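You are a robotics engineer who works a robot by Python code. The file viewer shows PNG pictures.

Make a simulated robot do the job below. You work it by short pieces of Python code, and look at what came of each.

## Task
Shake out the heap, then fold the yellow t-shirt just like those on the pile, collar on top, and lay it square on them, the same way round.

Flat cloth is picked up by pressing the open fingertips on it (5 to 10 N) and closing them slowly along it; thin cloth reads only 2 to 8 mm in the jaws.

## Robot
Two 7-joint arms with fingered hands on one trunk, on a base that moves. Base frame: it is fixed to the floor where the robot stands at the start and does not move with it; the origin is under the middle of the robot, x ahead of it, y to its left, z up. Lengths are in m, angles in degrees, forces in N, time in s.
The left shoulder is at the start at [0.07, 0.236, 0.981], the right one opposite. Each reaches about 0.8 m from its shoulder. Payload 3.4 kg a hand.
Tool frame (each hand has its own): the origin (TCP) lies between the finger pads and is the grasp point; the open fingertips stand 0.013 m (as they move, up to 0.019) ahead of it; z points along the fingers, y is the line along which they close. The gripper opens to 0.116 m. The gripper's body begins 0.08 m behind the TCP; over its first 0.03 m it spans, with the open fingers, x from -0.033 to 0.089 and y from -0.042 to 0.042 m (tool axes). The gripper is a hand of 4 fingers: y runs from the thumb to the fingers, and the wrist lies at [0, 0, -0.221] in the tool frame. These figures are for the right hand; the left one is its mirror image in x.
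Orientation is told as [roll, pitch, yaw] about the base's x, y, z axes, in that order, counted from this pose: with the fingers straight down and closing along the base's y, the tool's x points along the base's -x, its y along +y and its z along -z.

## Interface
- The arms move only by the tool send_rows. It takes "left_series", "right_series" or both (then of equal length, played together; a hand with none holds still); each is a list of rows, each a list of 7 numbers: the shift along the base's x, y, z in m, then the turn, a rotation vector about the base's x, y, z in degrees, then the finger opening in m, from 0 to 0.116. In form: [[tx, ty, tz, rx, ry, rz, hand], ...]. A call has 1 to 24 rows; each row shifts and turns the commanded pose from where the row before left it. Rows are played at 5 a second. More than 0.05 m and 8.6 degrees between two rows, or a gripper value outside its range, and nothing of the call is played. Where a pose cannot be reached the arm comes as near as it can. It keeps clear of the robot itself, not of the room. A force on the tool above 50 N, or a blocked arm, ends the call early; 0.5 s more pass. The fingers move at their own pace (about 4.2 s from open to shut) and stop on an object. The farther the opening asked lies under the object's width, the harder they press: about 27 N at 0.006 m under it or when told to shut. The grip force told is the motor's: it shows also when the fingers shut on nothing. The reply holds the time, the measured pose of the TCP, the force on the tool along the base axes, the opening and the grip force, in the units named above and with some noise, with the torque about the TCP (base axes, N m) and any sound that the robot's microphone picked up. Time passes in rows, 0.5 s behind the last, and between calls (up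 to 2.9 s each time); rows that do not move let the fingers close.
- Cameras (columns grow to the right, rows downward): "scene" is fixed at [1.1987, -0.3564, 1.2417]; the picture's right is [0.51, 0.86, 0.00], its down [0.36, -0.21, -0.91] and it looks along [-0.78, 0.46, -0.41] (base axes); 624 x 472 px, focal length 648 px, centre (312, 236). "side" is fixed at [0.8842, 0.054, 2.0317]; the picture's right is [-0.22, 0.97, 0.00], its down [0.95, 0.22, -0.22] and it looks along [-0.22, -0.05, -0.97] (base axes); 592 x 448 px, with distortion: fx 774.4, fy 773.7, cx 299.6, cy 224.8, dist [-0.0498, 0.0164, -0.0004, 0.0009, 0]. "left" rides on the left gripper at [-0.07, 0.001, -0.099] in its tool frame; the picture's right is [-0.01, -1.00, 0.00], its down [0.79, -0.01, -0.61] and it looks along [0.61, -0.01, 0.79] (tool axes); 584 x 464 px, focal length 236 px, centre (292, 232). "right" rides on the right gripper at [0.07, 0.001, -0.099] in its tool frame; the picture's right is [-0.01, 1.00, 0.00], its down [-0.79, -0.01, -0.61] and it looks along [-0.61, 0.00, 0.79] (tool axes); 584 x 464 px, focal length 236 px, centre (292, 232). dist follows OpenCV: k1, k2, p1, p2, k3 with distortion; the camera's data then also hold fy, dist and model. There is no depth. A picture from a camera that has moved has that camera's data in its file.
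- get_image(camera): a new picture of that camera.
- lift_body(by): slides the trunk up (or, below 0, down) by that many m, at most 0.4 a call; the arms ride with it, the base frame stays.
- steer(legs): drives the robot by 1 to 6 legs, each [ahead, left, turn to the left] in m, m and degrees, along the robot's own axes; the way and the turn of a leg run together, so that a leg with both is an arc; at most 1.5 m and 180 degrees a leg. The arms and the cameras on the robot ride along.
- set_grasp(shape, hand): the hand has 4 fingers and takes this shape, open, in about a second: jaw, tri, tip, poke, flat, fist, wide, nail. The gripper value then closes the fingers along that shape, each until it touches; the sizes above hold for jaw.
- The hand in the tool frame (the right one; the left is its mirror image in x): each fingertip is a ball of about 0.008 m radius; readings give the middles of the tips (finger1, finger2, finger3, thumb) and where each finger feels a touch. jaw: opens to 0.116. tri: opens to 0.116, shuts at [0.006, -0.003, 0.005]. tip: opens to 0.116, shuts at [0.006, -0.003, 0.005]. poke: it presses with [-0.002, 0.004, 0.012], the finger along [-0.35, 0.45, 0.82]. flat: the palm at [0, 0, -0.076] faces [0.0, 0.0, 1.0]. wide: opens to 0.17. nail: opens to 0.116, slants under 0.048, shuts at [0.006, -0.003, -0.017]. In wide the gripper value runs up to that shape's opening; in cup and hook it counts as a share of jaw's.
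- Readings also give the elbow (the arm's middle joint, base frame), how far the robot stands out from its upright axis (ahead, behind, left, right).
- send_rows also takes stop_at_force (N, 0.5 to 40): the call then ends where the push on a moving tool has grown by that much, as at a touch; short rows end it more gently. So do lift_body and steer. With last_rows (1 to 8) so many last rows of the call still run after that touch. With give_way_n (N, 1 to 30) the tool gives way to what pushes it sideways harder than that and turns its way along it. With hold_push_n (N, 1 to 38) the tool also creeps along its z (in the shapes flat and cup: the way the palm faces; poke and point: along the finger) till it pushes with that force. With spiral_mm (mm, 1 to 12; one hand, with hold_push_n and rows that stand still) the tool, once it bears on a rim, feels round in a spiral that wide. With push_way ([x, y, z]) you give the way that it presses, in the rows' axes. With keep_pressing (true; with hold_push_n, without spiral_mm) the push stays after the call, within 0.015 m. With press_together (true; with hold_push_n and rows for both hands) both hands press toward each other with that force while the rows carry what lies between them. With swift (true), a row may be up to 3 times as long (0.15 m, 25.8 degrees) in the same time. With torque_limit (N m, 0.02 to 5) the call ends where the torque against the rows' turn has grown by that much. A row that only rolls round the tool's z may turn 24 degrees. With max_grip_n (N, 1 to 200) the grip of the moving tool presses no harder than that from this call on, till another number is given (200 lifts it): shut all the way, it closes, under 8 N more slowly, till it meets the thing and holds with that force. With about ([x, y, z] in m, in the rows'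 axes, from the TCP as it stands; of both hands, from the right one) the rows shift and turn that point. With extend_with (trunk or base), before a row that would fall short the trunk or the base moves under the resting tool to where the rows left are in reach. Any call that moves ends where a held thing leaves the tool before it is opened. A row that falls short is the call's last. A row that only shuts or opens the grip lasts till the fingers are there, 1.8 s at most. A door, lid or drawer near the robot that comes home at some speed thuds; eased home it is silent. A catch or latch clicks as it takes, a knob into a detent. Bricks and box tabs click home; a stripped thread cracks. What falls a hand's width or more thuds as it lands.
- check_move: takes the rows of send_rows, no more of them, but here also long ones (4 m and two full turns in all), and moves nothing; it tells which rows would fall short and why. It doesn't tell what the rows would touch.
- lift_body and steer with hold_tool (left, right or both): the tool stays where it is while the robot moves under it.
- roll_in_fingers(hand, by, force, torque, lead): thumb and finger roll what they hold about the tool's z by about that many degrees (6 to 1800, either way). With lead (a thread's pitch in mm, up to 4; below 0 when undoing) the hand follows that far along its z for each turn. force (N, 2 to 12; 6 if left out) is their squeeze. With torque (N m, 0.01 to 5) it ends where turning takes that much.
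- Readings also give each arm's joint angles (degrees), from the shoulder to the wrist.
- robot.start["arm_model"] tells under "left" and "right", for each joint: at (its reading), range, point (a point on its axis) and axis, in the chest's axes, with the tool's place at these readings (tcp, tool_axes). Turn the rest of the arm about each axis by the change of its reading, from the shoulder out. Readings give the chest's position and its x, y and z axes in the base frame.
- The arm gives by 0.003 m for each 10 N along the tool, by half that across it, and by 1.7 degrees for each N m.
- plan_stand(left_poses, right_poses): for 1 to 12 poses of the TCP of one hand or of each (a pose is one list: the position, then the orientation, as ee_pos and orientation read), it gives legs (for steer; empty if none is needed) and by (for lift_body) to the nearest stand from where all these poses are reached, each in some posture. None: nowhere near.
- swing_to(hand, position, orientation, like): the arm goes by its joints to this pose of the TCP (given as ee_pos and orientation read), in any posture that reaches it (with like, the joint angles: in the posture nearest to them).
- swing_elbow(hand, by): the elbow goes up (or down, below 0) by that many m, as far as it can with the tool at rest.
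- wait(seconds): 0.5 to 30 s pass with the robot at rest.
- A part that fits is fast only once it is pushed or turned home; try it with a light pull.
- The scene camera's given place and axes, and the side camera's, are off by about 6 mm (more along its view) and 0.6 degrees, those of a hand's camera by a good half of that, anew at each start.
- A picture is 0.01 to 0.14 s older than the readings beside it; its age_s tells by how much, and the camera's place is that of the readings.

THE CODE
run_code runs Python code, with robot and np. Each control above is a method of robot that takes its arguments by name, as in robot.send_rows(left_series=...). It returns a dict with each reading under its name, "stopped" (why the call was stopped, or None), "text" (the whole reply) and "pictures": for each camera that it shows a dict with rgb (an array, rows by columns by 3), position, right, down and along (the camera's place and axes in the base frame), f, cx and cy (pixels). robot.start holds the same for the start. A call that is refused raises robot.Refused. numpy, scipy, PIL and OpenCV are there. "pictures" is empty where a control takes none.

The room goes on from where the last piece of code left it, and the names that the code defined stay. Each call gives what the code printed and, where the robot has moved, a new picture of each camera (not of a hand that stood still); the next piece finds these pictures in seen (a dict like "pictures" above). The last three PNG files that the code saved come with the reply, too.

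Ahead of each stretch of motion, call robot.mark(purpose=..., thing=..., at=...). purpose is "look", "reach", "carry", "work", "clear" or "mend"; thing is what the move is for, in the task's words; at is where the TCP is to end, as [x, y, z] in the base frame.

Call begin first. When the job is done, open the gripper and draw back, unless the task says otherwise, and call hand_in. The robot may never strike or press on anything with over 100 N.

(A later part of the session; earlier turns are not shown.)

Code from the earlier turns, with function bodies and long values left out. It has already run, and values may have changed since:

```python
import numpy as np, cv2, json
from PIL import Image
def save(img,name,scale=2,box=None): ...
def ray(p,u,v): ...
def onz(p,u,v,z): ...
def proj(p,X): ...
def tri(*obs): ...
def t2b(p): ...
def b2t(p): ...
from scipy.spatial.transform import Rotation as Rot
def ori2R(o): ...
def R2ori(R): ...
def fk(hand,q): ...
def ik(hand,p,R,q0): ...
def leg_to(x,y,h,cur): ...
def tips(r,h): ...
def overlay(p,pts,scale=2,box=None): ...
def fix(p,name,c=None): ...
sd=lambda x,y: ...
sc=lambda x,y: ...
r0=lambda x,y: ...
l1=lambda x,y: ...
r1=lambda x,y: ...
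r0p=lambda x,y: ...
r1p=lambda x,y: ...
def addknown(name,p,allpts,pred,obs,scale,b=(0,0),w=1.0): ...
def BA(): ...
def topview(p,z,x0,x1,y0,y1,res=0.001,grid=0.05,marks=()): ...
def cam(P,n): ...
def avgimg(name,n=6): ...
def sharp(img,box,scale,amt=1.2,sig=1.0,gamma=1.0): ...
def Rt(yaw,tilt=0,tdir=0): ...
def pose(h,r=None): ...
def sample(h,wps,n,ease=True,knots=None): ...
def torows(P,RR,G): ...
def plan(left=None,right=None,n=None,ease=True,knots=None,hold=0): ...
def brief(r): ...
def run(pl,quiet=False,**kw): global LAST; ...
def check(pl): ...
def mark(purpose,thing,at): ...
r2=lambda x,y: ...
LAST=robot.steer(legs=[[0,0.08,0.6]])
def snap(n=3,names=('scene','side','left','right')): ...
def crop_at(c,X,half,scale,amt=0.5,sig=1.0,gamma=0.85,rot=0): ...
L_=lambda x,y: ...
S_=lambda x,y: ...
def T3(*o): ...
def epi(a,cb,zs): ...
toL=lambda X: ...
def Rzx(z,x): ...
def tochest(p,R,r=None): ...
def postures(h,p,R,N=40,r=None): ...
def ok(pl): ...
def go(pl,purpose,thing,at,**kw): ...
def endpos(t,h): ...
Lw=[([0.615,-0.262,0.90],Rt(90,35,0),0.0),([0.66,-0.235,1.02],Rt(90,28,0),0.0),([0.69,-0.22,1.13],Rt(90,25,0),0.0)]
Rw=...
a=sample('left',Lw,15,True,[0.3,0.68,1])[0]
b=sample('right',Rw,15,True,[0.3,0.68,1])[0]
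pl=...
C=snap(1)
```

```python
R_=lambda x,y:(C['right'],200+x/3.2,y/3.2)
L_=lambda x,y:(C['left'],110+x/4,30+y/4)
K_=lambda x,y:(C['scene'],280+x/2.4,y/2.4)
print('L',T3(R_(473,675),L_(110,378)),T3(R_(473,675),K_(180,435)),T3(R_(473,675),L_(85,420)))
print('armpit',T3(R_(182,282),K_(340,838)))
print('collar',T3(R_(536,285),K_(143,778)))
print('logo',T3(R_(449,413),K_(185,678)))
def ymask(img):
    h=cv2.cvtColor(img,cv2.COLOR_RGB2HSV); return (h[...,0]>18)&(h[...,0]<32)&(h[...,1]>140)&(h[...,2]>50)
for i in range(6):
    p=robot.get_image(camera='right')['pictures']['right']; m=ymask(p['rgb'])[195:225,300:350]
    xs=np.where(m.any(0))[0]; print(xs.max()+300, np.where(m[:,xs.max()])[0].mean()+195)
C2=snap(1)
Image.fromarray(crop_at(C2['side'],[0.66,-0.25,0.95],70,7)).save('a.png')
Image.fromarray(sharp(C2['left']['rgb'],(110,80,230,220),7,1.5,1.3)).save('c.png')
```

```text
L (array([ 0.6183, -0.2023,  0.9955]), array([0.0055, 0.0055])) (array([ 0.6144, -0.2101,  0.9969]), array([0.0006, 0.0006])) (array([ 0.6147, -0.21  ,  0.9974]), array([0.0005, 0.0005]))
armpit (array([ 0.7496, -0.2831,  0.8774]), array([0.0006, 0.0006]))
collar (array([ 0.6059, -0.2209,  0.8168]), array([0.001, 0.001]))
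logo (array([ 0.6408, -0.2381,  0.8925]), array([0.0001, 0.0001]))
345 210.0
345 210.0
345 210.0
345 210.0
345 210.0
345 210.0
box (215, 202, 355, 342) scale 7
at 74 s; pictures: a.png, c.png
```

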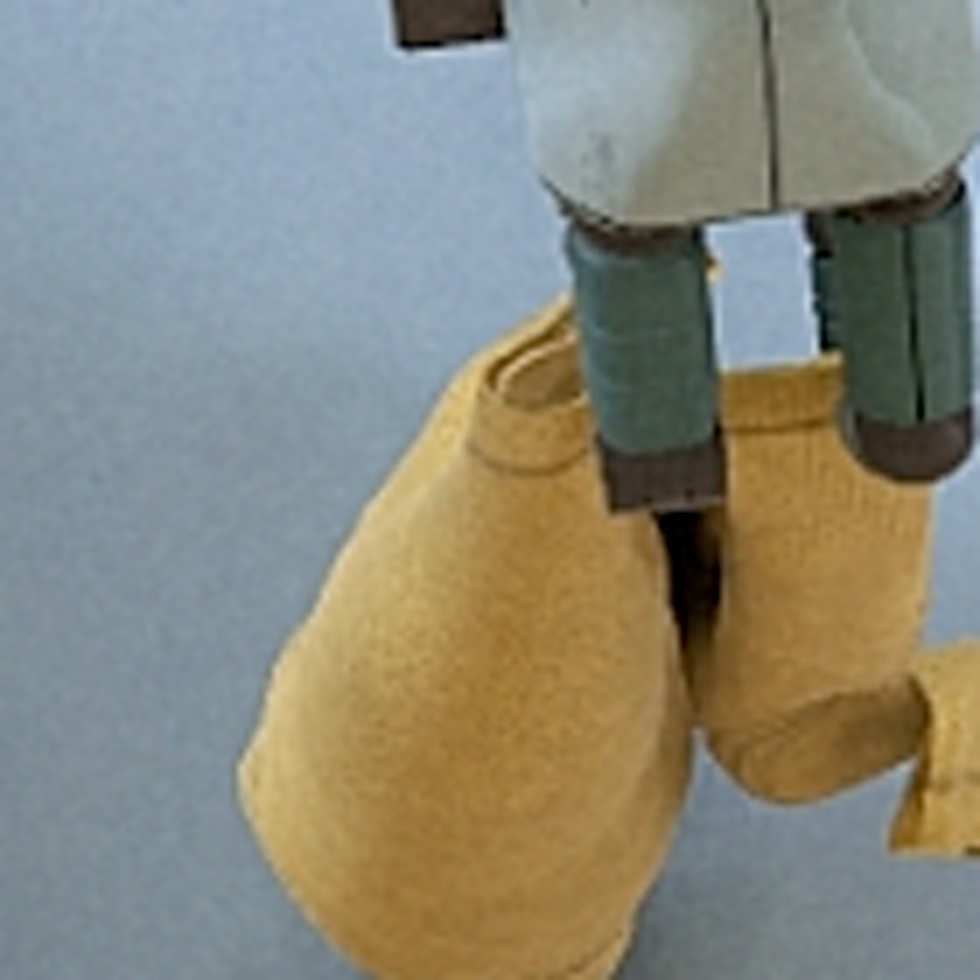

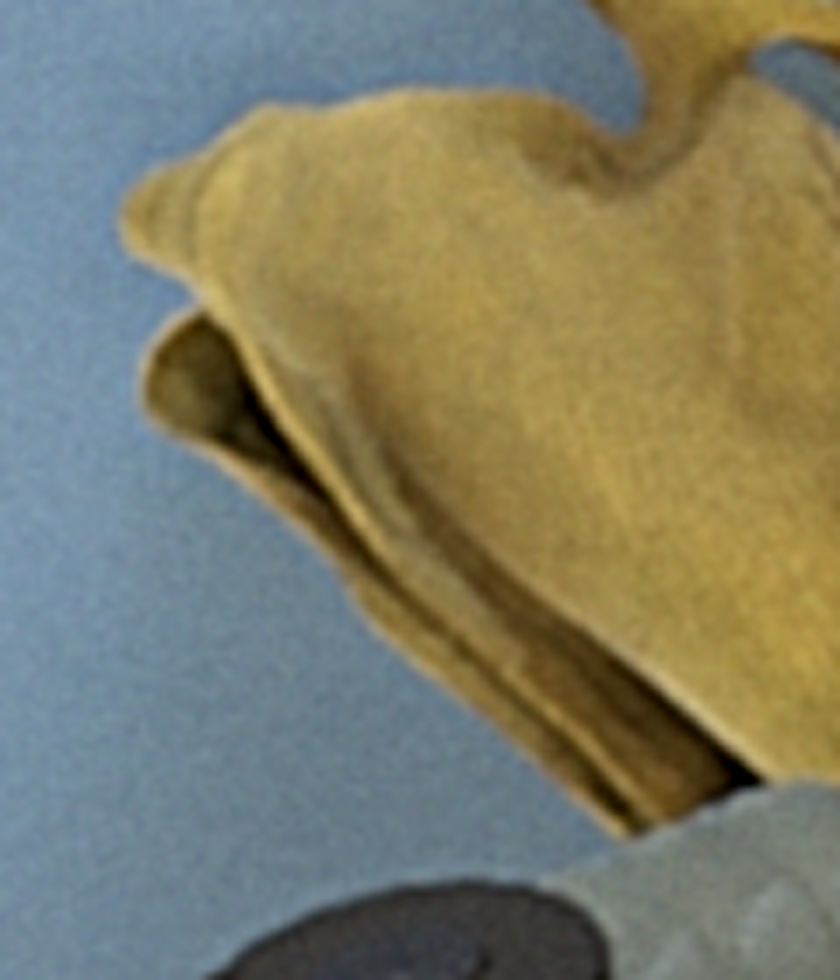

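```python
Rr=Rzx((0.52,0.63,-0.57),(-0.36,-0.44,-0.82))
for Rl in (Rt(165,22,55),Rt(165,15,40),Rt(160,10,20)):
    pl=plan(left=[([0.75,-0.20,1.20],Rl,0.0)],right=[([0.665,-0.375,1.055],Rr,0.04)],n=15,hold=3)
    o,t=ok(pl); print(o,t)
    if o: break
go(pl,'reach','free hem corner of the yellow t-shirt',[0.665,-0.375,1.055])
```

```text
True every row is in reach
t 77.3 stopped None
left [ 0.7506 -0.2004  1.1997] z [ 0.22  0.31 -0.93] y [-0.21 -0.91 -0.36] F [-0.7 -0.1 -0.6] gap 0.0126 grip 26.4 q [122, 14, -109, 90, -77, 94, 145]
right [ 0.6652 -0.3741  1.0554] z [ 0.52  0.63 -0.57] y [-0.77  0.64 -0.  ] F [0.5 4.3 1.3] gap 0.0406 grip 0.0 q [75, 78, -103, 141, -148, 25, 130]
  | left joints allow a turn about the tool's z of: [310.0, -30.0]
  | right joints allow a turn about the tool's z of: [50.0, -320.0]
at 78 s; pictures: scene, right, left, side
```

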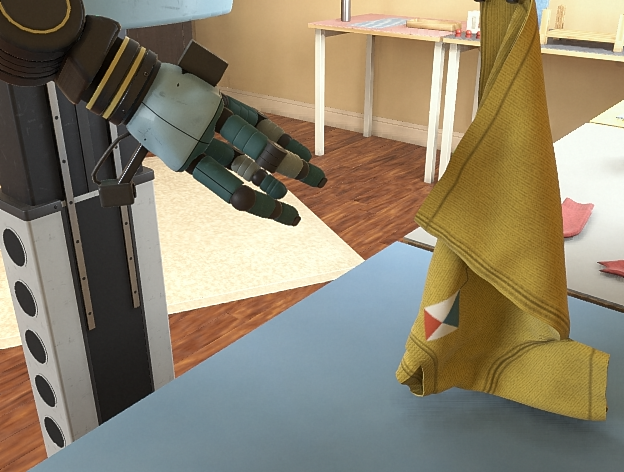

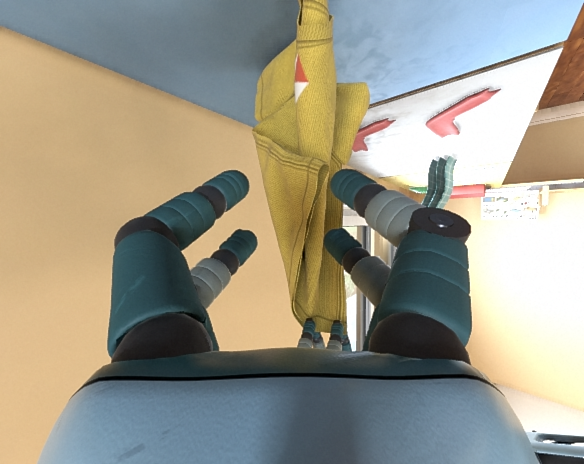

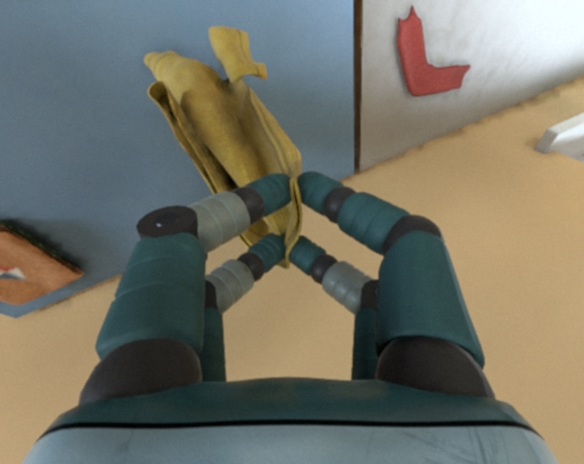

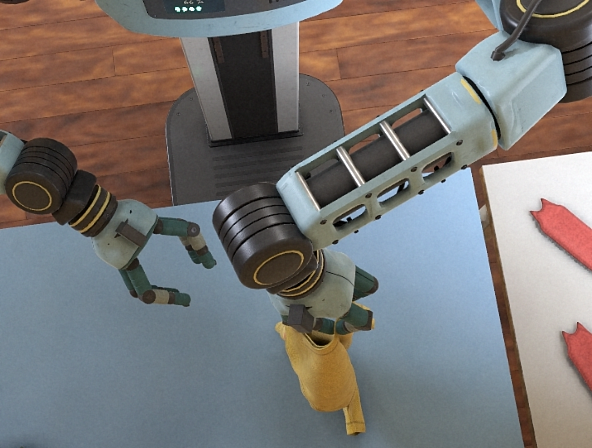

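```python
for i in range(8): robot.get_image(camera='right')
C=snap(1)
Image.fromarray(sharp(C['scene']['rgb'],(380,60,600,420),3,0.3,gamma=0.85)).save('a.png')
Image.fromarray(sharp(C['right']['rgb'],(240,60,380,340),4,0.3)).save('b.png')
Image.fromarray(sharp(C['left']['rgb'],(130,30,310,260),5,1.5,1.3)).save('c.png')
```

```text
at 85 s; pictures: a.png, b.png, c.png
```

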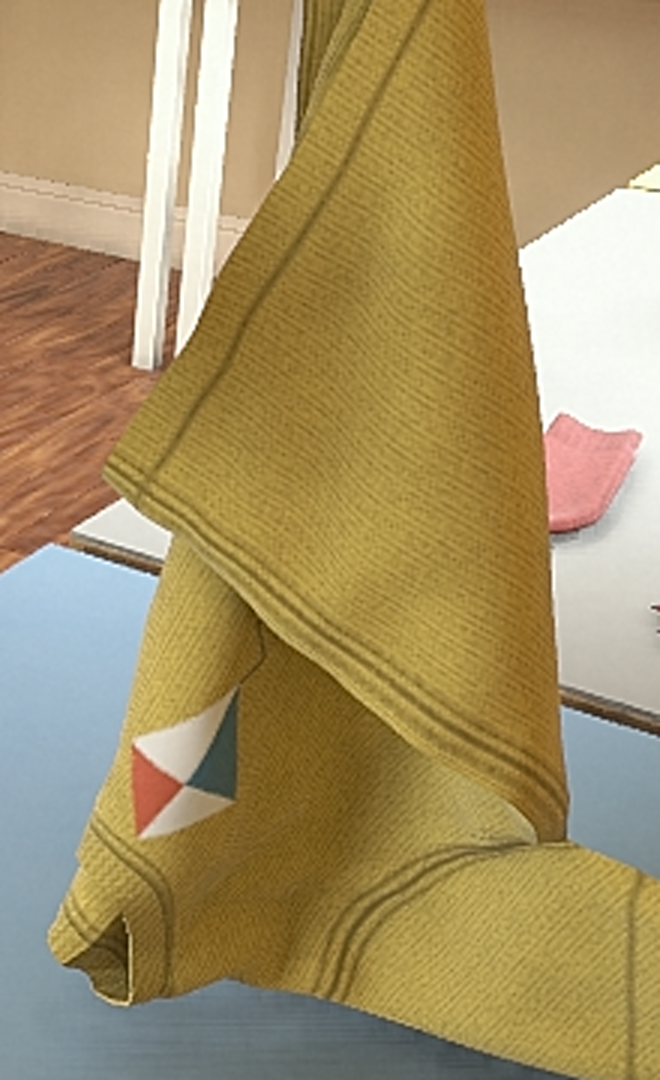

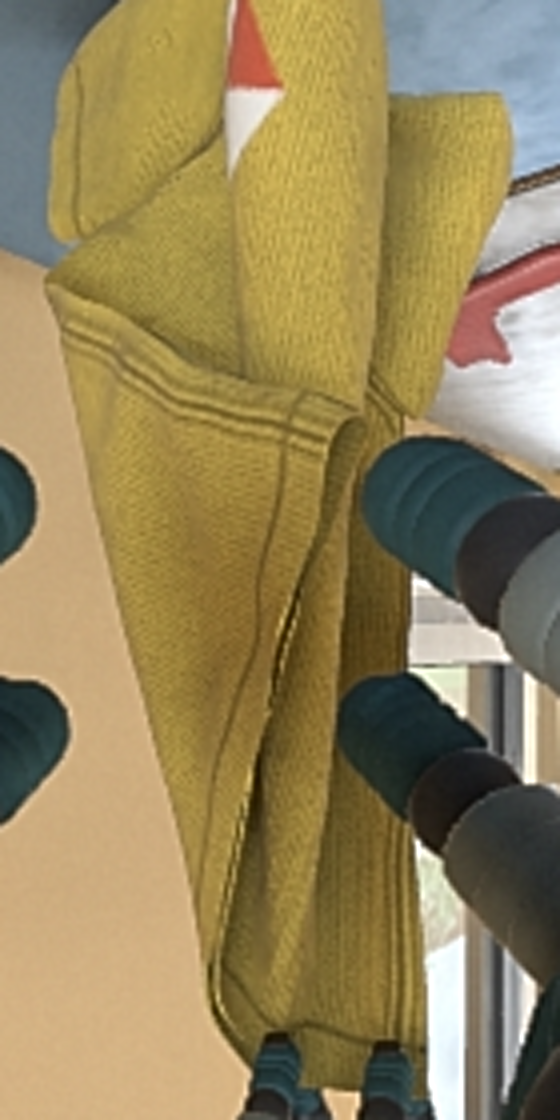

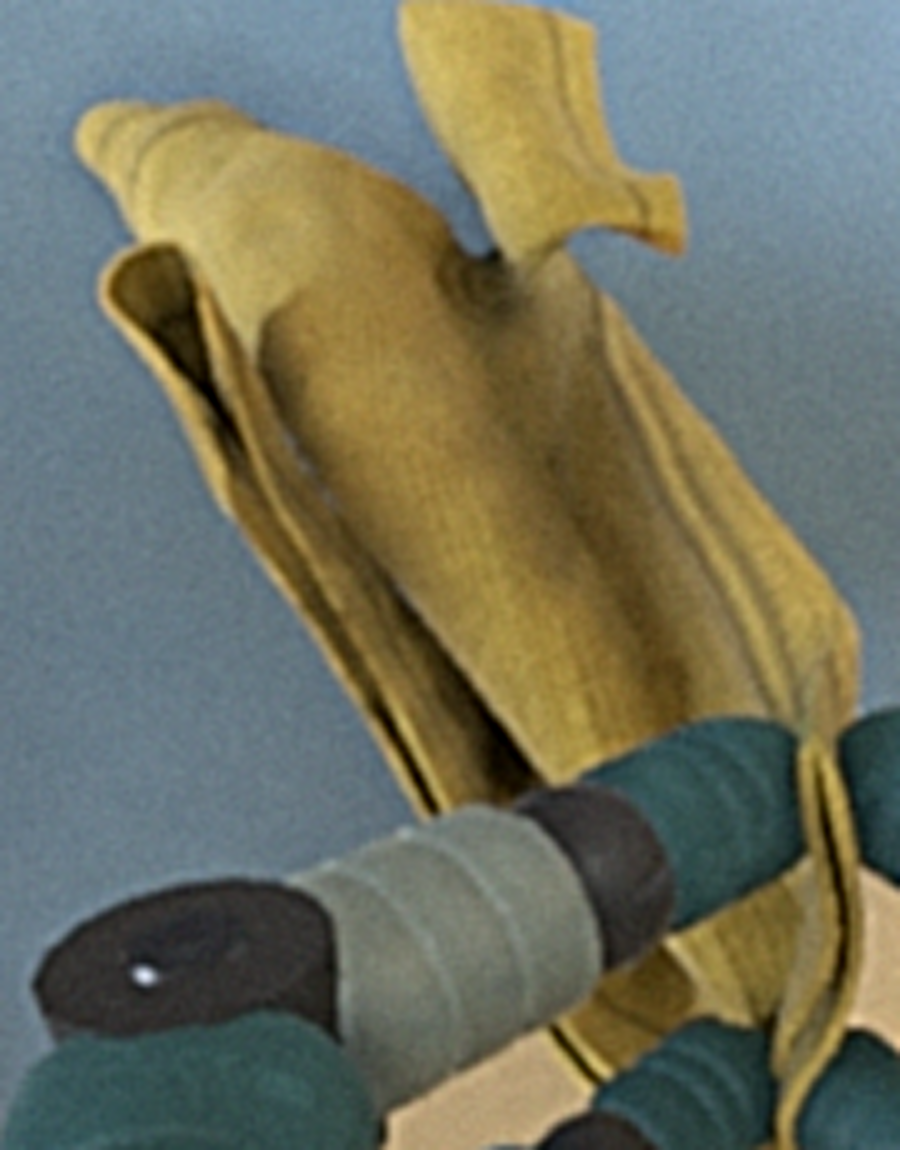

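```python
R_=lambda x,y:(C['right'],240+x/4,60+y/4)
L_=lambda x,y:(C['left'],130+x/5,30+y/5)
K_=lambda x,y:(C['scene'],380+x/3,60+y/3)
def curve_tri(a,mk,poly):
    """ray a against a polyline seen in another camera"""
    pts=np.concatenate([np.linspace(poly[i],poly[i+1],40) for i in range(len(poly)-1)])
    best=min(((tri(a,mk(*q))) for q in pts),key=lambda z:z[1][0])
    return b2t(best[0]).round(4),round(best[1][0],4)
print('L',T3(R_(348,413),K_(104,472)),T3(R_(348,413),L_(135,248)))
print('stitch x seam',T3(R_(288,432),K_(148,480)))
hemR=[(335,440),(322,500),(296,590),(270,700),(245,800),(220,920)]
for q in [(115,448),(160,385),(205,315),(245,235)]: print('hem',curve_tri(K_(*q),R_,hemR))
seamR=[(330,435),(290,425),(190,400),(110,350),(60,320)]
for q in [(185,510),(230,560),(330,645)]: print('seam',curve_tri(K_(*q),R_,seamR))
stR=[(288,432),(278,520),(260,600),(245,680),(215,800)]
for q in [(185,430),(225,370),(255,300)]: print('stitch',curve_tri(K_(*q),R_,stR))
noseR=[(325,0),(325,200),(315,380),(315,600),(295,800),(280,1000)]
for q in [(172,540),(150,610),(125,700)]: print('nose',curve_tri(K_(*q),R_,noseR))
```

```text
L (array([ 0.7145, -0.2525,  0.9947]), array([0.0004, 0.0004])) (array([ 0.7138, -0.2541,  0.9948]), array([0.0001, 0.0001]))
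stitch x seam (array([ 0.7317, -0.2554,  0.9977]), array([0.0005, 0.0005]))
hem (array([ 0.7187, -0.2541,  1.0051]), 0.0)
hem (array([ 0.7294, -0.2482,  1.0268]), 0.0001)
hem (array([ 0.7403, -0.2441,  1.0509]), 0.0001)
hem (array([ 0.7495, -0.2416,  1.0767]), 0.0)
seam (array([ 0.7441, -0.2533,  0.9907]), 0.0)
seam (array([ 0.7645, -0.2614,  0.983 ]), 0.0001)
seam (array([ 0.7972, -0.2571,  0.963 ]), 0.0)
stitch (array([ 0.7394, -0.2486,  1.0147]), 0.0)
stitch (array([ 0.7482, -0.2435,  1.0349]), 0.0)
stitch (array([ 0.755 , -0.2423,  1.058 ]), 0.0)
nose (array([ 0.7333, -0.2389,  0.9717]), 0.0002)
nose (array([ 0.7293, -0.2423,  0.9464]), 0.0002)
nose (array([ 0.7254, -0.247 ,  0.9133]), 0.0002)
at 85 s; pictures: none, as the robot has not moved
```

```python
def Rhp(head,pitch,roll=0):
    h=np.radians(head);p=np.radians(pitch)
    z=np.array([np.cos(h)*np.cos(p),np.sin(h)*np.cos(p),-np.sin(p)])
    return Rzx(z,(0,0,-1))@Rot.from_euler('z',roll,degrees=True).as_matrix()
for head in (5,15,25,35):
  for pit in (20,30,40):
    Rr=Rhp(head,pit); G=np.array([0.742,-0.25,1.018]); pre=G-0.06*Rr[:,2]
    print(head,pit,ok(plan(right=[(pre,Rr,0.034),(G,Rr,0.034)]))[1][:110])
```

```text
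5 20 right hand would fall short: row 3, 4, 5, 6, 7, 8 (row 3: joint 4, 5 at its end (1 is at the shoulder); short 
5 30 right hand would fall short: row 3, 4, 5, 6, 7 (row 3: joint 4, 5 at its end (1 is at the shoulder); short by 
5 40 right hand would fall short: row 3, 4, 5, 6, 8 (row 3: joint 4, 5 at its end (1 is at the shoulder); short by 
15 20 right hand would fall short: row 3, 4, 5, 6 (row 3: joint 4, 5 at its end (1 is at the shoulder); short by 0.0
15 30 right hand would fall short: row 3, 4, 5, 6 (row 3: joint 4, 5 at its end (1 is at the shoulder); short by 0.0
15 40 right hand would fall short: row 4 (row 4: joint 4, 5 at its end (1 is at the shoulder); short by 0.023 m and 
25 20 right hand would fall short: row 4, 5, 6, 7 (row 4: joint 5 at its end (1 is at the shoulder); short by 0.025 
25 30 right hand would fall short: row 3, 4, 5 (row 3: joint 4, 5 at its end (1 is at the shoulder); short by 0.025 
25 40 every row is in reach
35 20 right hand would fall short: row 5, 6 (row 5: the arm would meet the robot's body; short by 0.024 m and 0.0 de
35 30 right hand would fall short: row 3 (row 3: joint 5 at its end (1 is at the shoulder); short by 0.029 m and 5.0
35 40 every row is in reach
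at 86 s; pictures: scene, side
```

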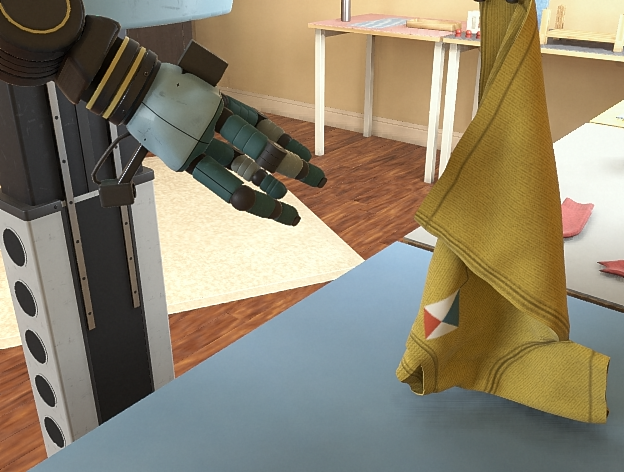

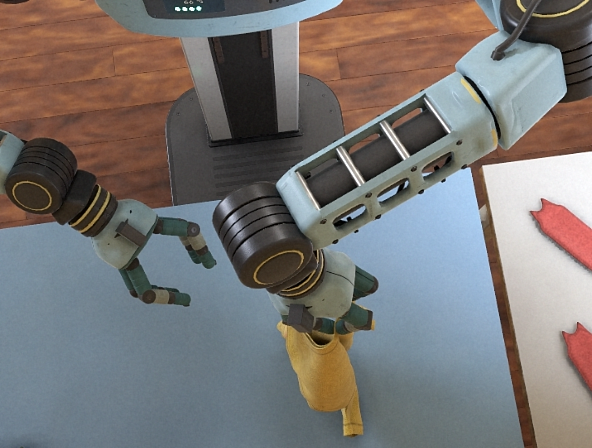

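```python
Rr=Rhp(50,35)
pl=plan(left=[([0.75,-0.195,1.155],Rt(165,22,55),0.0),([0.745,-0.30,1.09],Rt(165,15,55),0.0)],
        right=[([0.645,-0.41,1.0],Rr,0.04),([0.635,-0.425,0.945],Rr,0.036)],n=12,knots=[0.35,1],hold=2)
go(pl,'work','lean the hanging t-shirt so its hem corner swings free',[0.745,-0.30,1.09])
for i in range(3): robot.get_image(camera='right')
C=snap(1)
```

```text
t 89.3 stopped None
left [ 0.7443 -0.2997  1.0898] z [ 0.15  0.21 -0.97] y [-0.24 -0.94 -0.24] F [ 2.  -0.4 -0.4] gap 0.0116 grip 27.3 q [108, -1, -110, 77, -80, 84, 150]
right [ 0.6349 -0.4248  0.9446] z [ 0.53  0.63 -0.57] y [-0.77  0.64 -0.  ] F [0.1 4.2 1.8] gap 0.0362 grip 0.1 q [7, 78, -56, 130, -166, 10, 125]
  | left joints allow a turn about the tool's z of: [320.0, -20.0]
  | right joints allow a turn about the tool's z of: [150.0, -290.0]
at 92 s; pictures: scene, right, left, side
```

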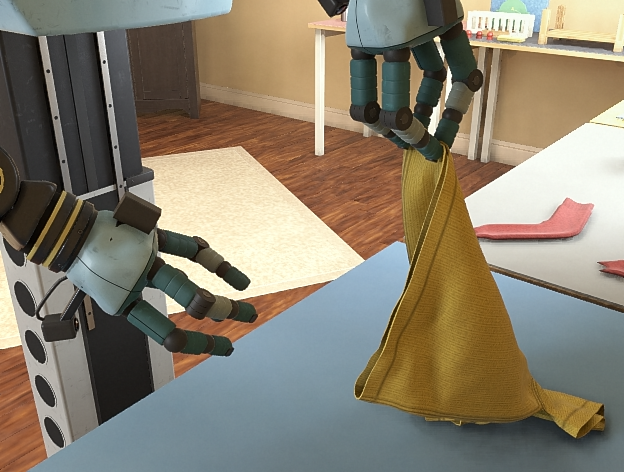

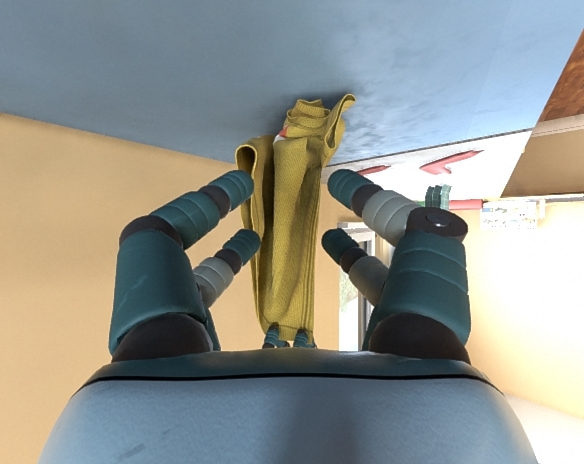

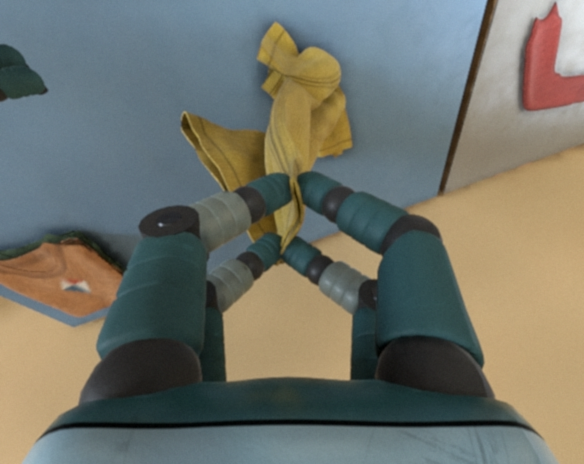

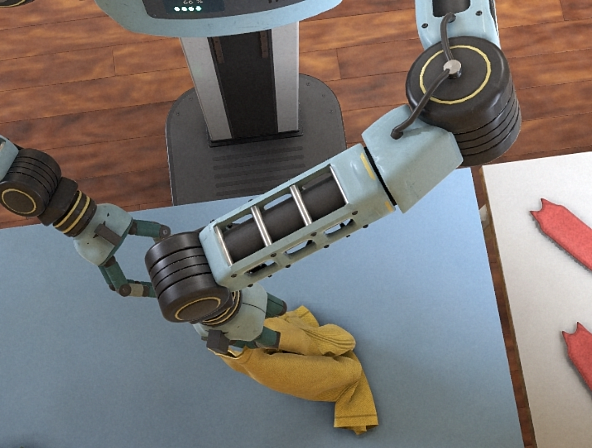

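```python
C=snap(2)
Image.fromarray(sharp(C['scene']['rgb'],(340,230,500,430),5,0.3,gamma=0.85)).save('a.png')
Image.fromarray(sharp(C['right']['rgb'],(215,110,335,340),5,0.3)).save('b.png')
Image.fromarray(sharp(C['left']['rgb'],(165,90,295,210),7,1.5,1.3)).save('c.png')
```

```text
at 92 s; pictures: a.png, b.png, c.png
```

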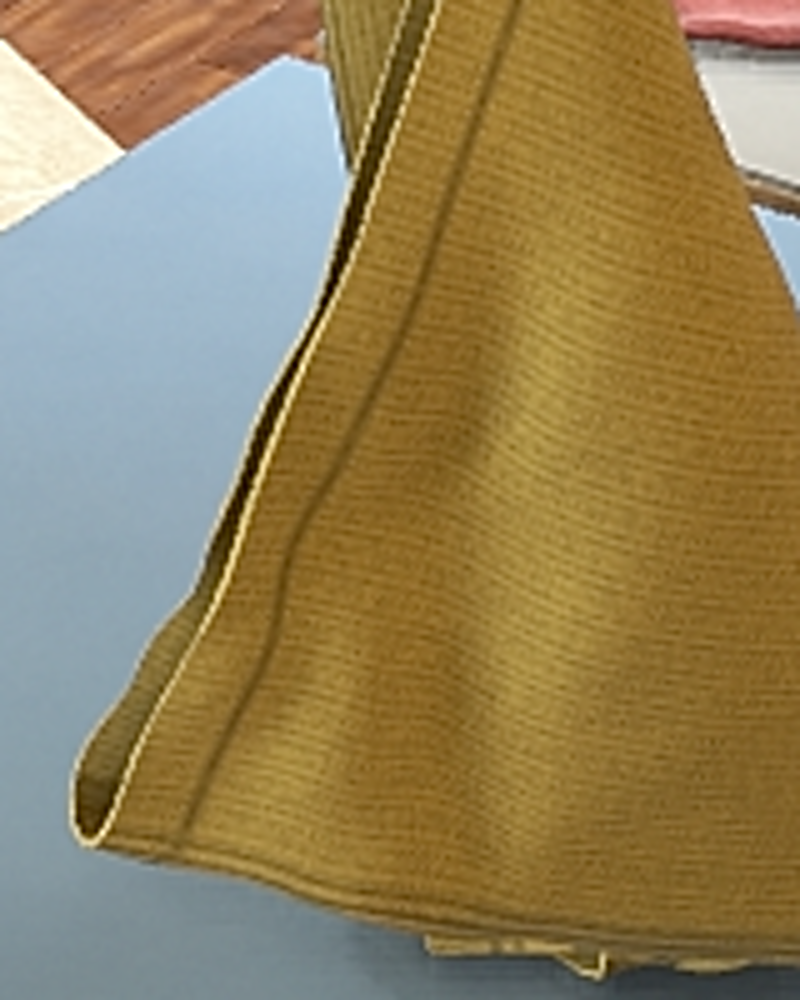

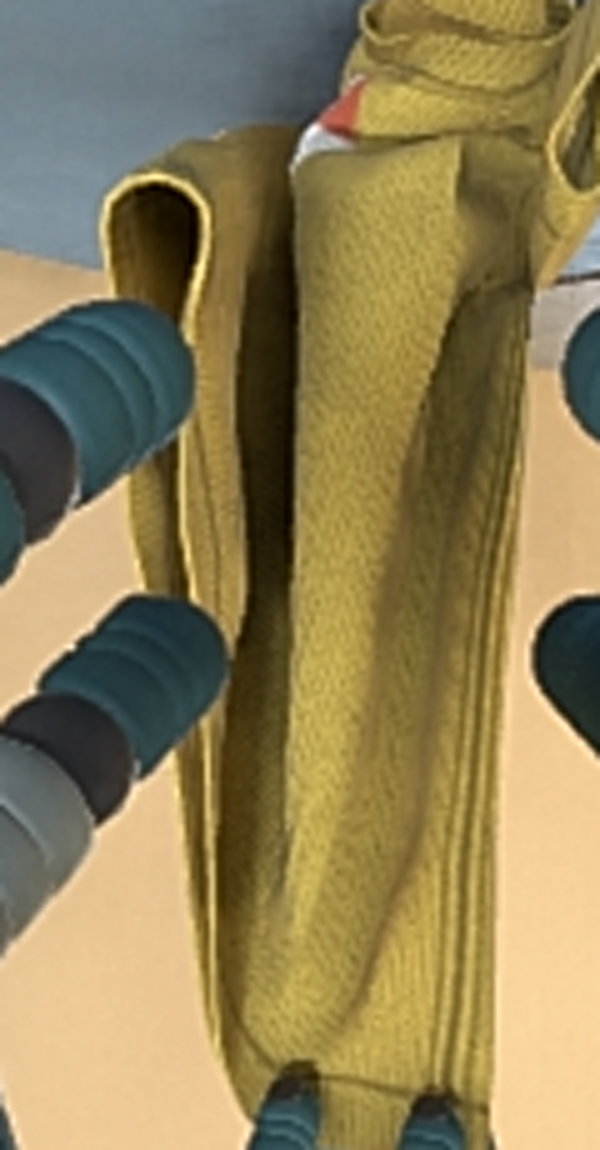

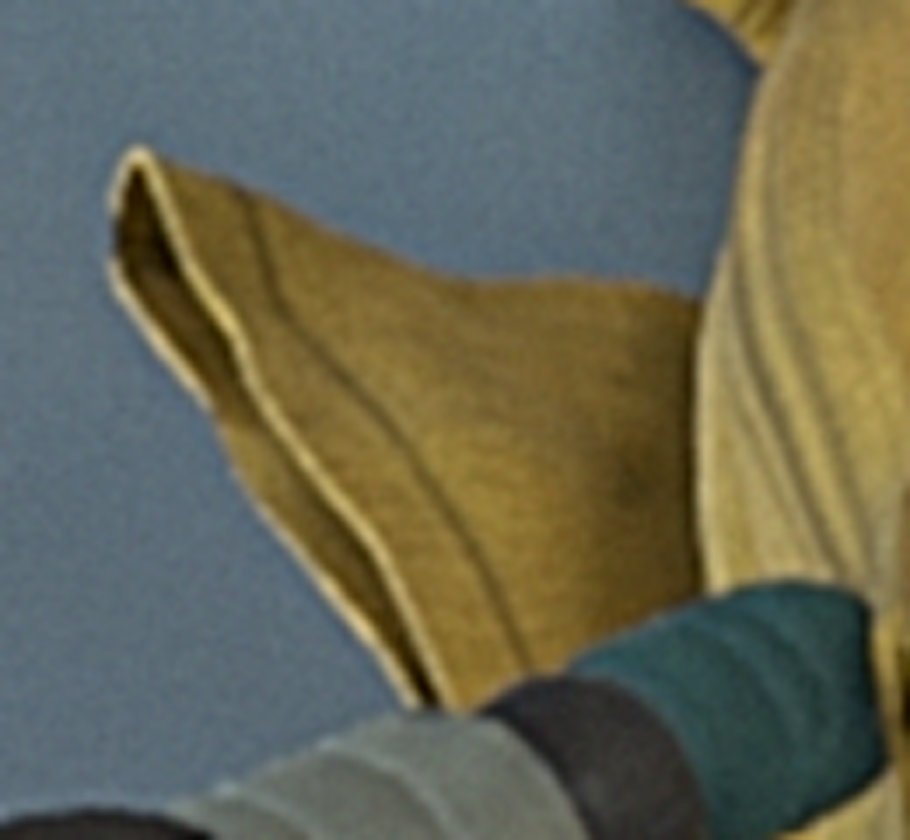

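```python
R_=lambda x,y:(C['right'],215+x/5,110+y/5)
L_=lambda x,y:(C['left'],165+x/7,90+y/7)
K_=lambda x,y:(C['scene'],340+x/5,230+y/5)
print('L',T3(R_(152,178),K_(82,838)),T3(R_(152,178),L_(118,190)))
outR=[(108,205),(115,290),(130,420),(135,540),(170,700),(195,900)]
inR=[(205,215),(195,300),(183,400),(185,520),(205,700),(210,900)]
for q in [(125,790),(165,700),(220,580),(262,440)]: print('outer',curve_tri(K_(*q),R_,outR))
for q in [(78,770),(140,665),(195,590),(245,440)]: print('inner',curve_tri(K_(*q),R_,inR))
seamL=[(140,150),(245,190),(440,280),(600,280),(700,295)]
for q in [(178,860),(280,890),(400,925)]: print('seam',curve_tri(K_(*q),L_,seamL))
```

```text
L (array([ 0.7365, -0.3725,  0.8701]), array([0.0015, 0.0015])) (array([ 0.7332, -0.375 ,  0.8729]), array([0.0008, 0.0008]))
outer (array([ 0.7459, -0.3741,  0.8842]), 0.0001)
outer (array([ 0.7499, -0.369 ,  0.902 ]), 0.0001)
outer (array([ 0.7555, -0.3625,  0.9257]), 0.0)
outer (array([ 0.7587, -0.3568,  0.9521]), 0.0002)
inner (array([ 0.7299, -0.3648,  0.8769]), 0.0014)
inner (array([ 0.7387, -0.36  ,  0.8993]), 0.0)
inner (array([ 0.7465, -0.3558,  0.9163]), 0.0001)
inner (array([ 0.7515, -0.3503,  0.946 ]), 0.0002)
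seam (array([ 0.7464, -0.3567,  0.8582]), 0.0001)
seam (array([ 0.7609, -0.345 ,  0.8514]), 0.0001)
seam (array([ 0.7767, -0.3278,  0.8404]), 0.0)
at 92 s; pictures: none, as the robot has not moved
```

```python
G=np.array([0.757,-0.350,0.894])
for head,pit in [(50,26),(54,26),(52,30),(58,28),(55,35)]:
    Rr=Rhp(head,pit); pre=G-0.06*Rr[:,2]
    pl=plan(right=[(pre,Rr,0.036),(G,Rr,0.036)],n=11,knots=[0.6,1])
    o,t=ok(pl); print(head,pit,t[:120])
    if o: break
if o:
    go(pl,'reach','free hem corner of the yellow t-shirt',G,quiet=True)
    p=robot.get_image(camera='right')['pictures']['right']; Image.fromarray(sharp(p['rgb'],(190,90,400,320),4,0.3)).save('a.png')
    brief(LAST)
```

```text
50 26 every row is in reach
t 94.3 stopped None
left [ 0.7446 -0.3     1.0897] z [ 0.15  0.21 -0.97] y [-0.24 -0.94 -0.24] F [-1.1 -0.7 -0.1] gap 0.0102 grip 27.1 q [108, -2, -111, 77, -79, 84, 150]
right [ 0.7575 -0.3503  0.8943] z [ 0.57  0.69 -0.44] y [-0.77  0.64 -0.  ] F [-0.5  4.1  1.5] gap 0.0362 grip 0.1 q [31, 49, -72, 97, -136, 3, 94]
  | right joints allow a turn about the tool's z of: [150.0, -290.0]
at 95 s; pictures: scene, right, side, a.png
```

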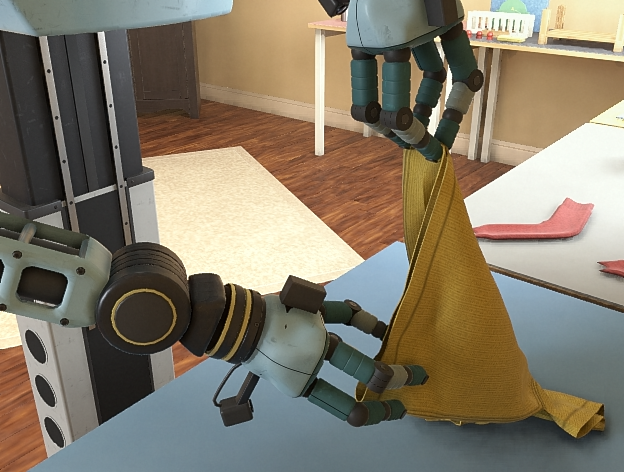

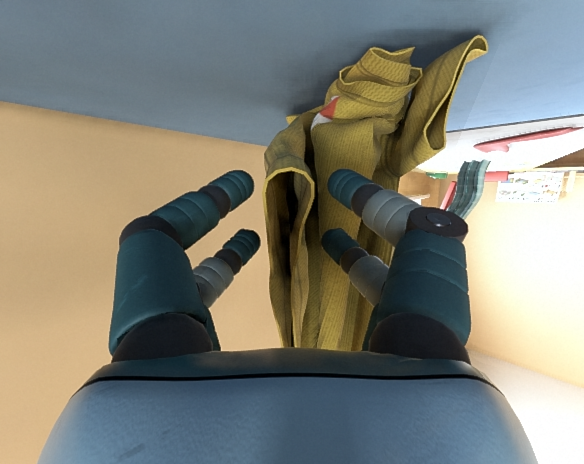

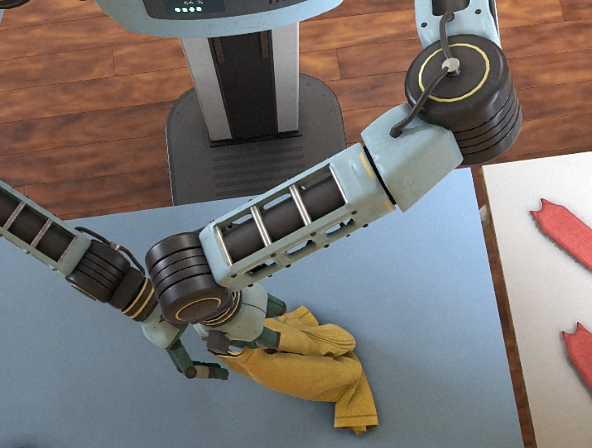

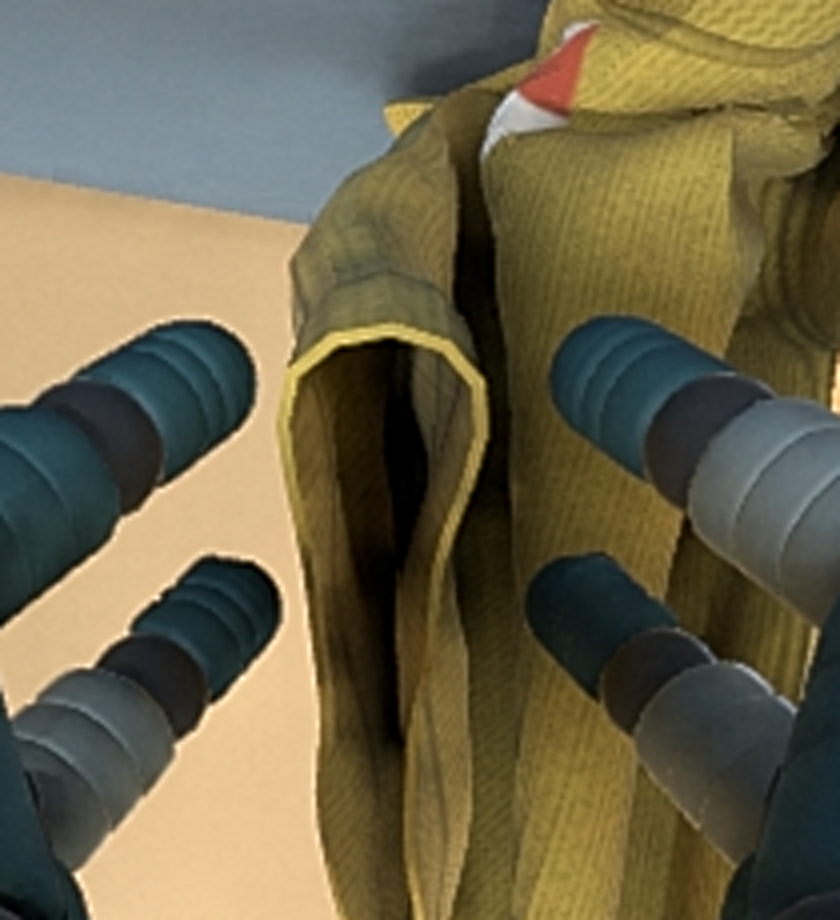

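```python
mark('reach','free hem corner of the yellow t-shirt',G)
run({'right_series':[[0,0,0,0,0,0,0.02],[0,0,0,0,0,0,0.008],[0,0,0,0,0,0,0.0],[0,0,0,0,0,0,0.0]]})
p=robot.get_image(camera='right')['pictures']['right']; Image.fromarray(sharp(p['rgb'],(190,90,400,320),4,0.3)).save('a.png')
Lw=[([0.745,-0.24,1.15],Rt(135,20,30),0.0),([0.74,-0.19,1.22],Rt(105,26,10),0.0),([0.73,-0.178,1.26],Rt(90,30,0),0.0)]
Rw=[([0.75,-0.355,1.0],Rt(110,50,52),0.0),([0.74,-0.365,1.14],Rt(95,36,30),0.0),([0.73,-0.372,1.26],Rt(90,30,0),0.0)]
kn=[0.33,0.68,1]
pl=plan(left=Lw,right=Rw,n=18,knots=kn,hold=2)
a=sample('left',Lw,18,True,kn)[0];b=sample('right',Rw,18,True,kn)[0];print(np.linalg.norm(a-b,axis=1).round(3))
print(R2ori(pose('right')[1]),np.degrees(Rot.from_matrix(pose('right')[1]@Rw[0][1].T).magnitude()),len(pl['left_series']))
print(ok(pl))
```

```text
t 97.7 stopped None
left [ 0.745  -0.2988  1.0896] z [ 0.15  0.21 -0.97] y [-0.24 -0.94 -0.24] F [-1.6  0.4 -0.5] gap 0.0095 grip 27.3 q [108, -2, -111, 77, -79, 84, 150]
right [ 0.7577 -0.3498  0.8942] z [ 0.57  0.69 -0.44] y [-0.77  0.64 -0.  ] F [-0.4  4.6  1.7] gap 0.01 grip 26.9 q [30, 49, -72, 97, -136, 3, 94]
  | right joints allow a turn about the tool's z of: [150.0, -290.0]
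[0.202 0.201 0.199 0.197 0.194 0.192 0.19  0.189 0.189 0.19  0.192 0.193
 0.192 0.191 0.192 0.192 0.193 0.193 0.194]
[ -0.1 -63.6  50.3] 60.377477690289695 28
(True, 'every row is in reach')
at 99 s; pictures: scene, right, side, a.png
```

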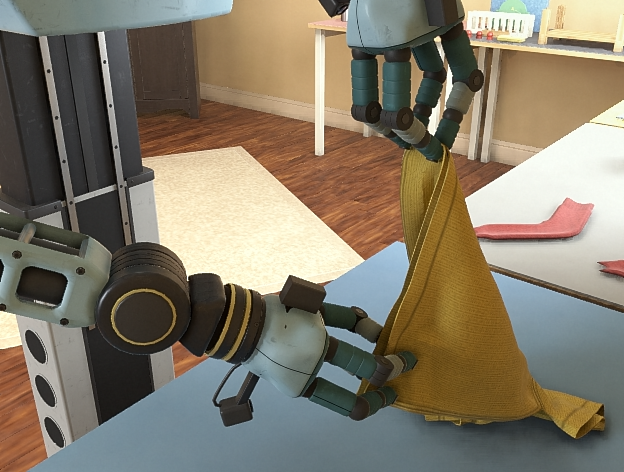

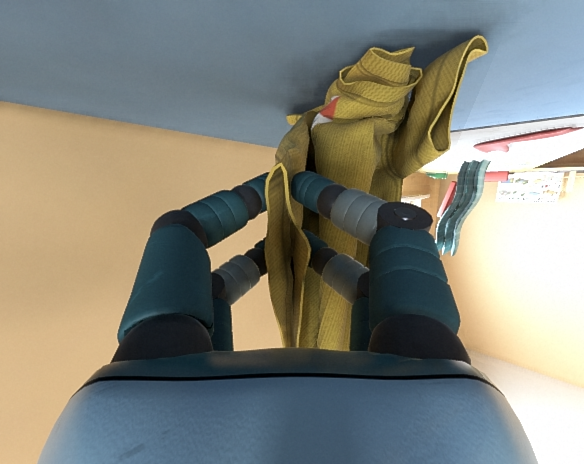

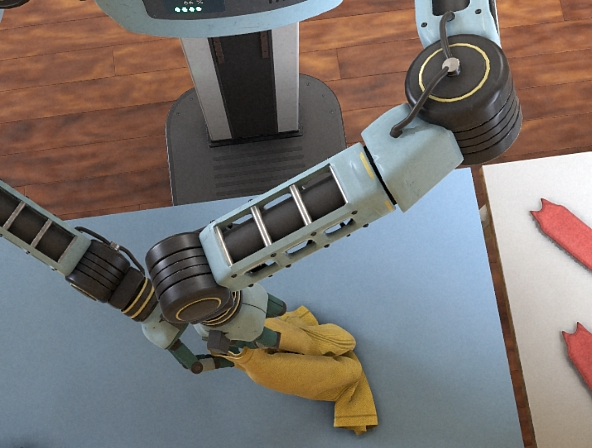

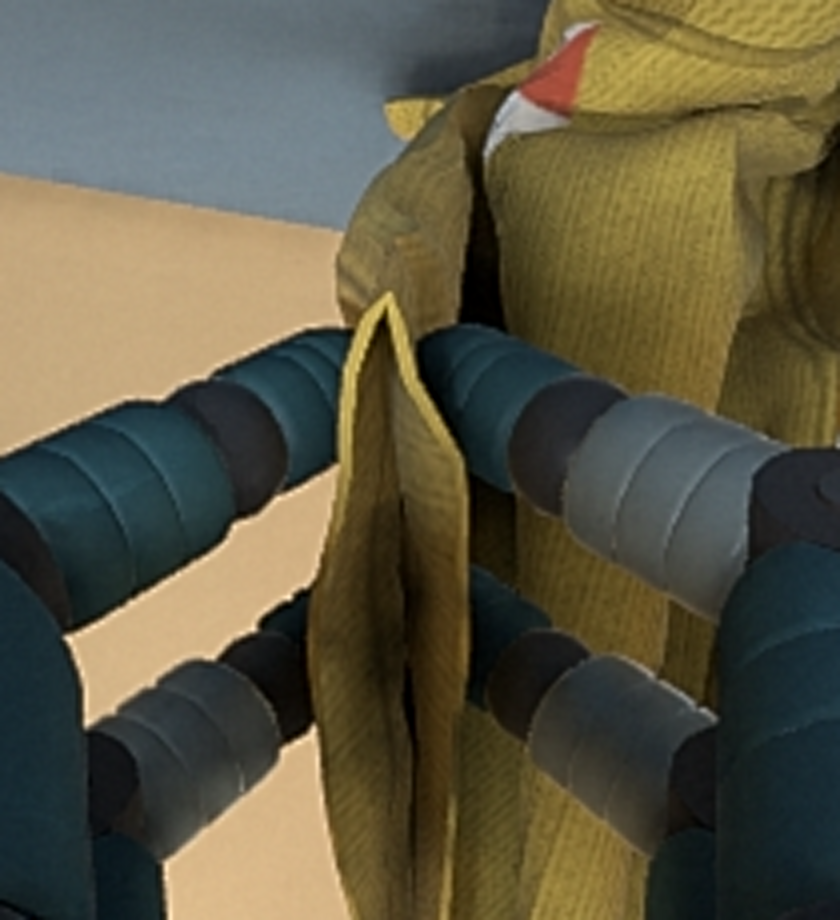

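```python
Rw=[([0.75,-0.355,1.0],Rt(62,50,48),0.0),([0.74,-0.365,1.14],Rt(78,36,28),0.0),([0.73,-0.372,1.26],Rt(90,30,0),0.0)]
pl=plan(left=Lw,right=Rw,n=16,knots=kn,hold=2); print(len(pl['left_series']))
go(pl,'work','lift and spread the yellow t-shirt',[0.73,-0.372,1.26])
```

```text
18
t 106.7 stopped None
left [ 0.73   -0.1776  1.2602] z [ 0.5   0.   -0.87] y [-0.87 -0.   -0.5 ] F [-1.6 -0.2 -3. ] gap 0.0094 grip 26.7 q [128, 38, -100, 117, -86, 83, 78]
right [ 0.7298 -0.3722  1.2601] z [ 0.5   0.   -0.86] y [-0.86 -0.   -0.5 ] F [-0.3  0.   0.6] gap 0.0098 grip 27.3 q [99, 37, -70, 117, -102, 103, 75]
  | left joints allow a turn about the tool's z of: [250.0, -90.0]
  | right joints allow a turn about the tool's z of: [100.0, -240.0]
at 107 s; pictures: scene, right, left, side
```

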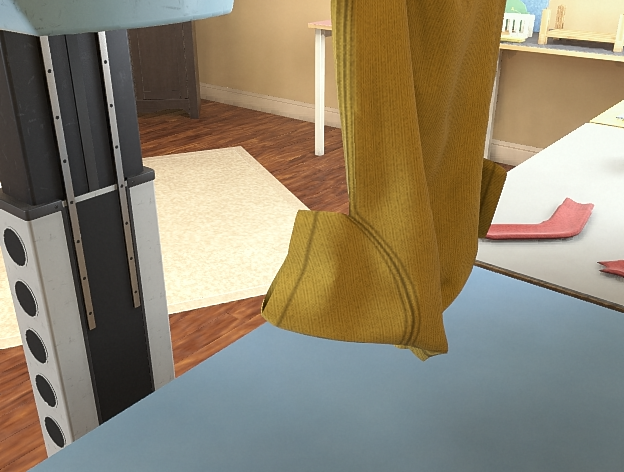

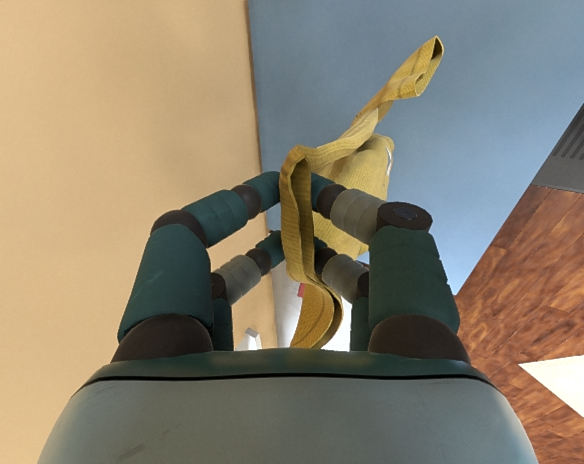

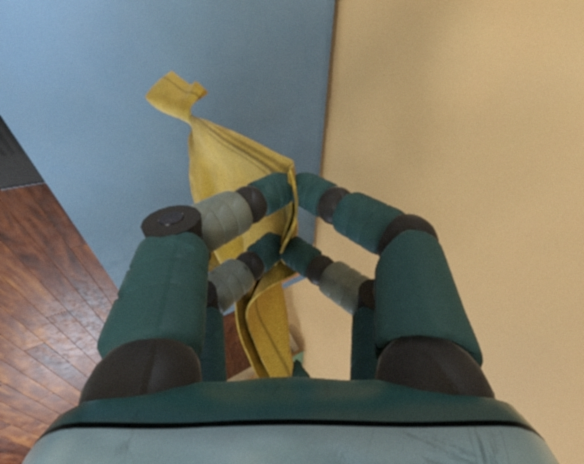

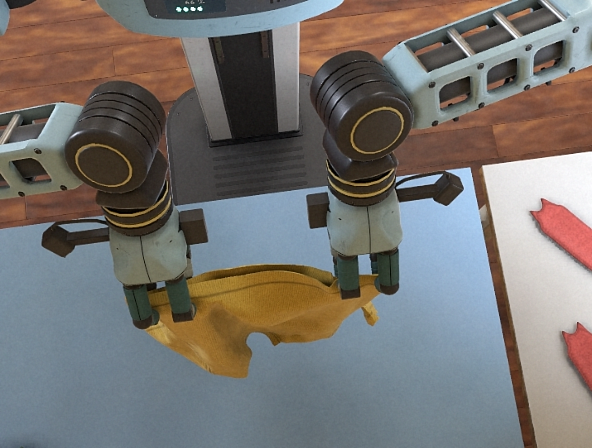

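```python
pl=plan(left=[([0.73,-0.172,1.26],Rt(90,32,0),0.0)],right=[([0.73,-0.378,1.26],Rt(90,32,0),0.0)],n=3)
go(pl,'work','draw the hem of the yellow t-shirt straight',[0.73,-0.378,1.26])
def trow(d,rv=(0,0,0),g=0.0): return [float(a) for a in np.r_[t2b(d),t2b(rv),g]]
up=trow((0.06,0,0.075),(0,-14,0)); dn=trow((-0.075,0,-0.10),(0,18,0)); up2=trow((0.075,0,0.10),(0,-18,0)); dn2=trow((-0.06,0,-0.075),(0,14,0)); z0=trow((0,0,0))
rows=[up,z0,dn,z0,up2,z0,dn2,z0,z0,z0]
pl={'left_series':rows,'right_series':rows}
fl=b2t(LAST['left_contact_force']);fr=b2t(LAST['right_contact_force'])
if abs(fr[1]-fl[1])<10:
    go(pl,'work','shake out the yellow t-shirt',[0.73,-0.378,1.26],swift=True)
```

```text
t 112.8 stopped None
left [ 0.7299 -0.1724  1.2599] z [ 0.53 -0.   -0.85] y [-0.85 -0.   -0.53] F [-1.6  0.2 -2.7] gap 0.0094 grip 27.1 q [129, 40, -101, 119, -89, 82, 79]
right [ 0.7294 -0.3783  1.2596] z [ 0.53  0.   -0.85] y [-0.85 -0.   -0.53] F [-0.8  0.8  1.6] gap 0.0098 grip 26.6 q [102, 40, -73, 119, -102, 100, 76]
  | left joints allow a turn about the tool's z of: [250.0, -90.0]
  | right joints allow a turn about the tool's z of: [100.0, -250.0]
t 115.7 stopped None
left [ 0.7295 -0.1722  1.2601] z [ 0.53 -0.   -0.85] y [-0.85  0.   -0.53] F [-0.8  0.7 -2.3] gap 0.0094 grip 27.3 q [129, 40, -101, 119, -88, 82, 79]
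right [ 0.7289 -0.3788  1.26  ] z [ 0.53  0.   -0.85] y [-0.85 -0.   -0.53] F [-0.4  0.8  2.2] gap 0.0097 grip 26.7 q [102, 40, -73, 119, -102, 100, 76]
  | left joints allow a turn about the tool's z of: [250.0, -90.0]
  | right joints allow a turn about the tool's z of: [100.0, -250.0]
at 116 s; pictures: scene, right, left, side
```

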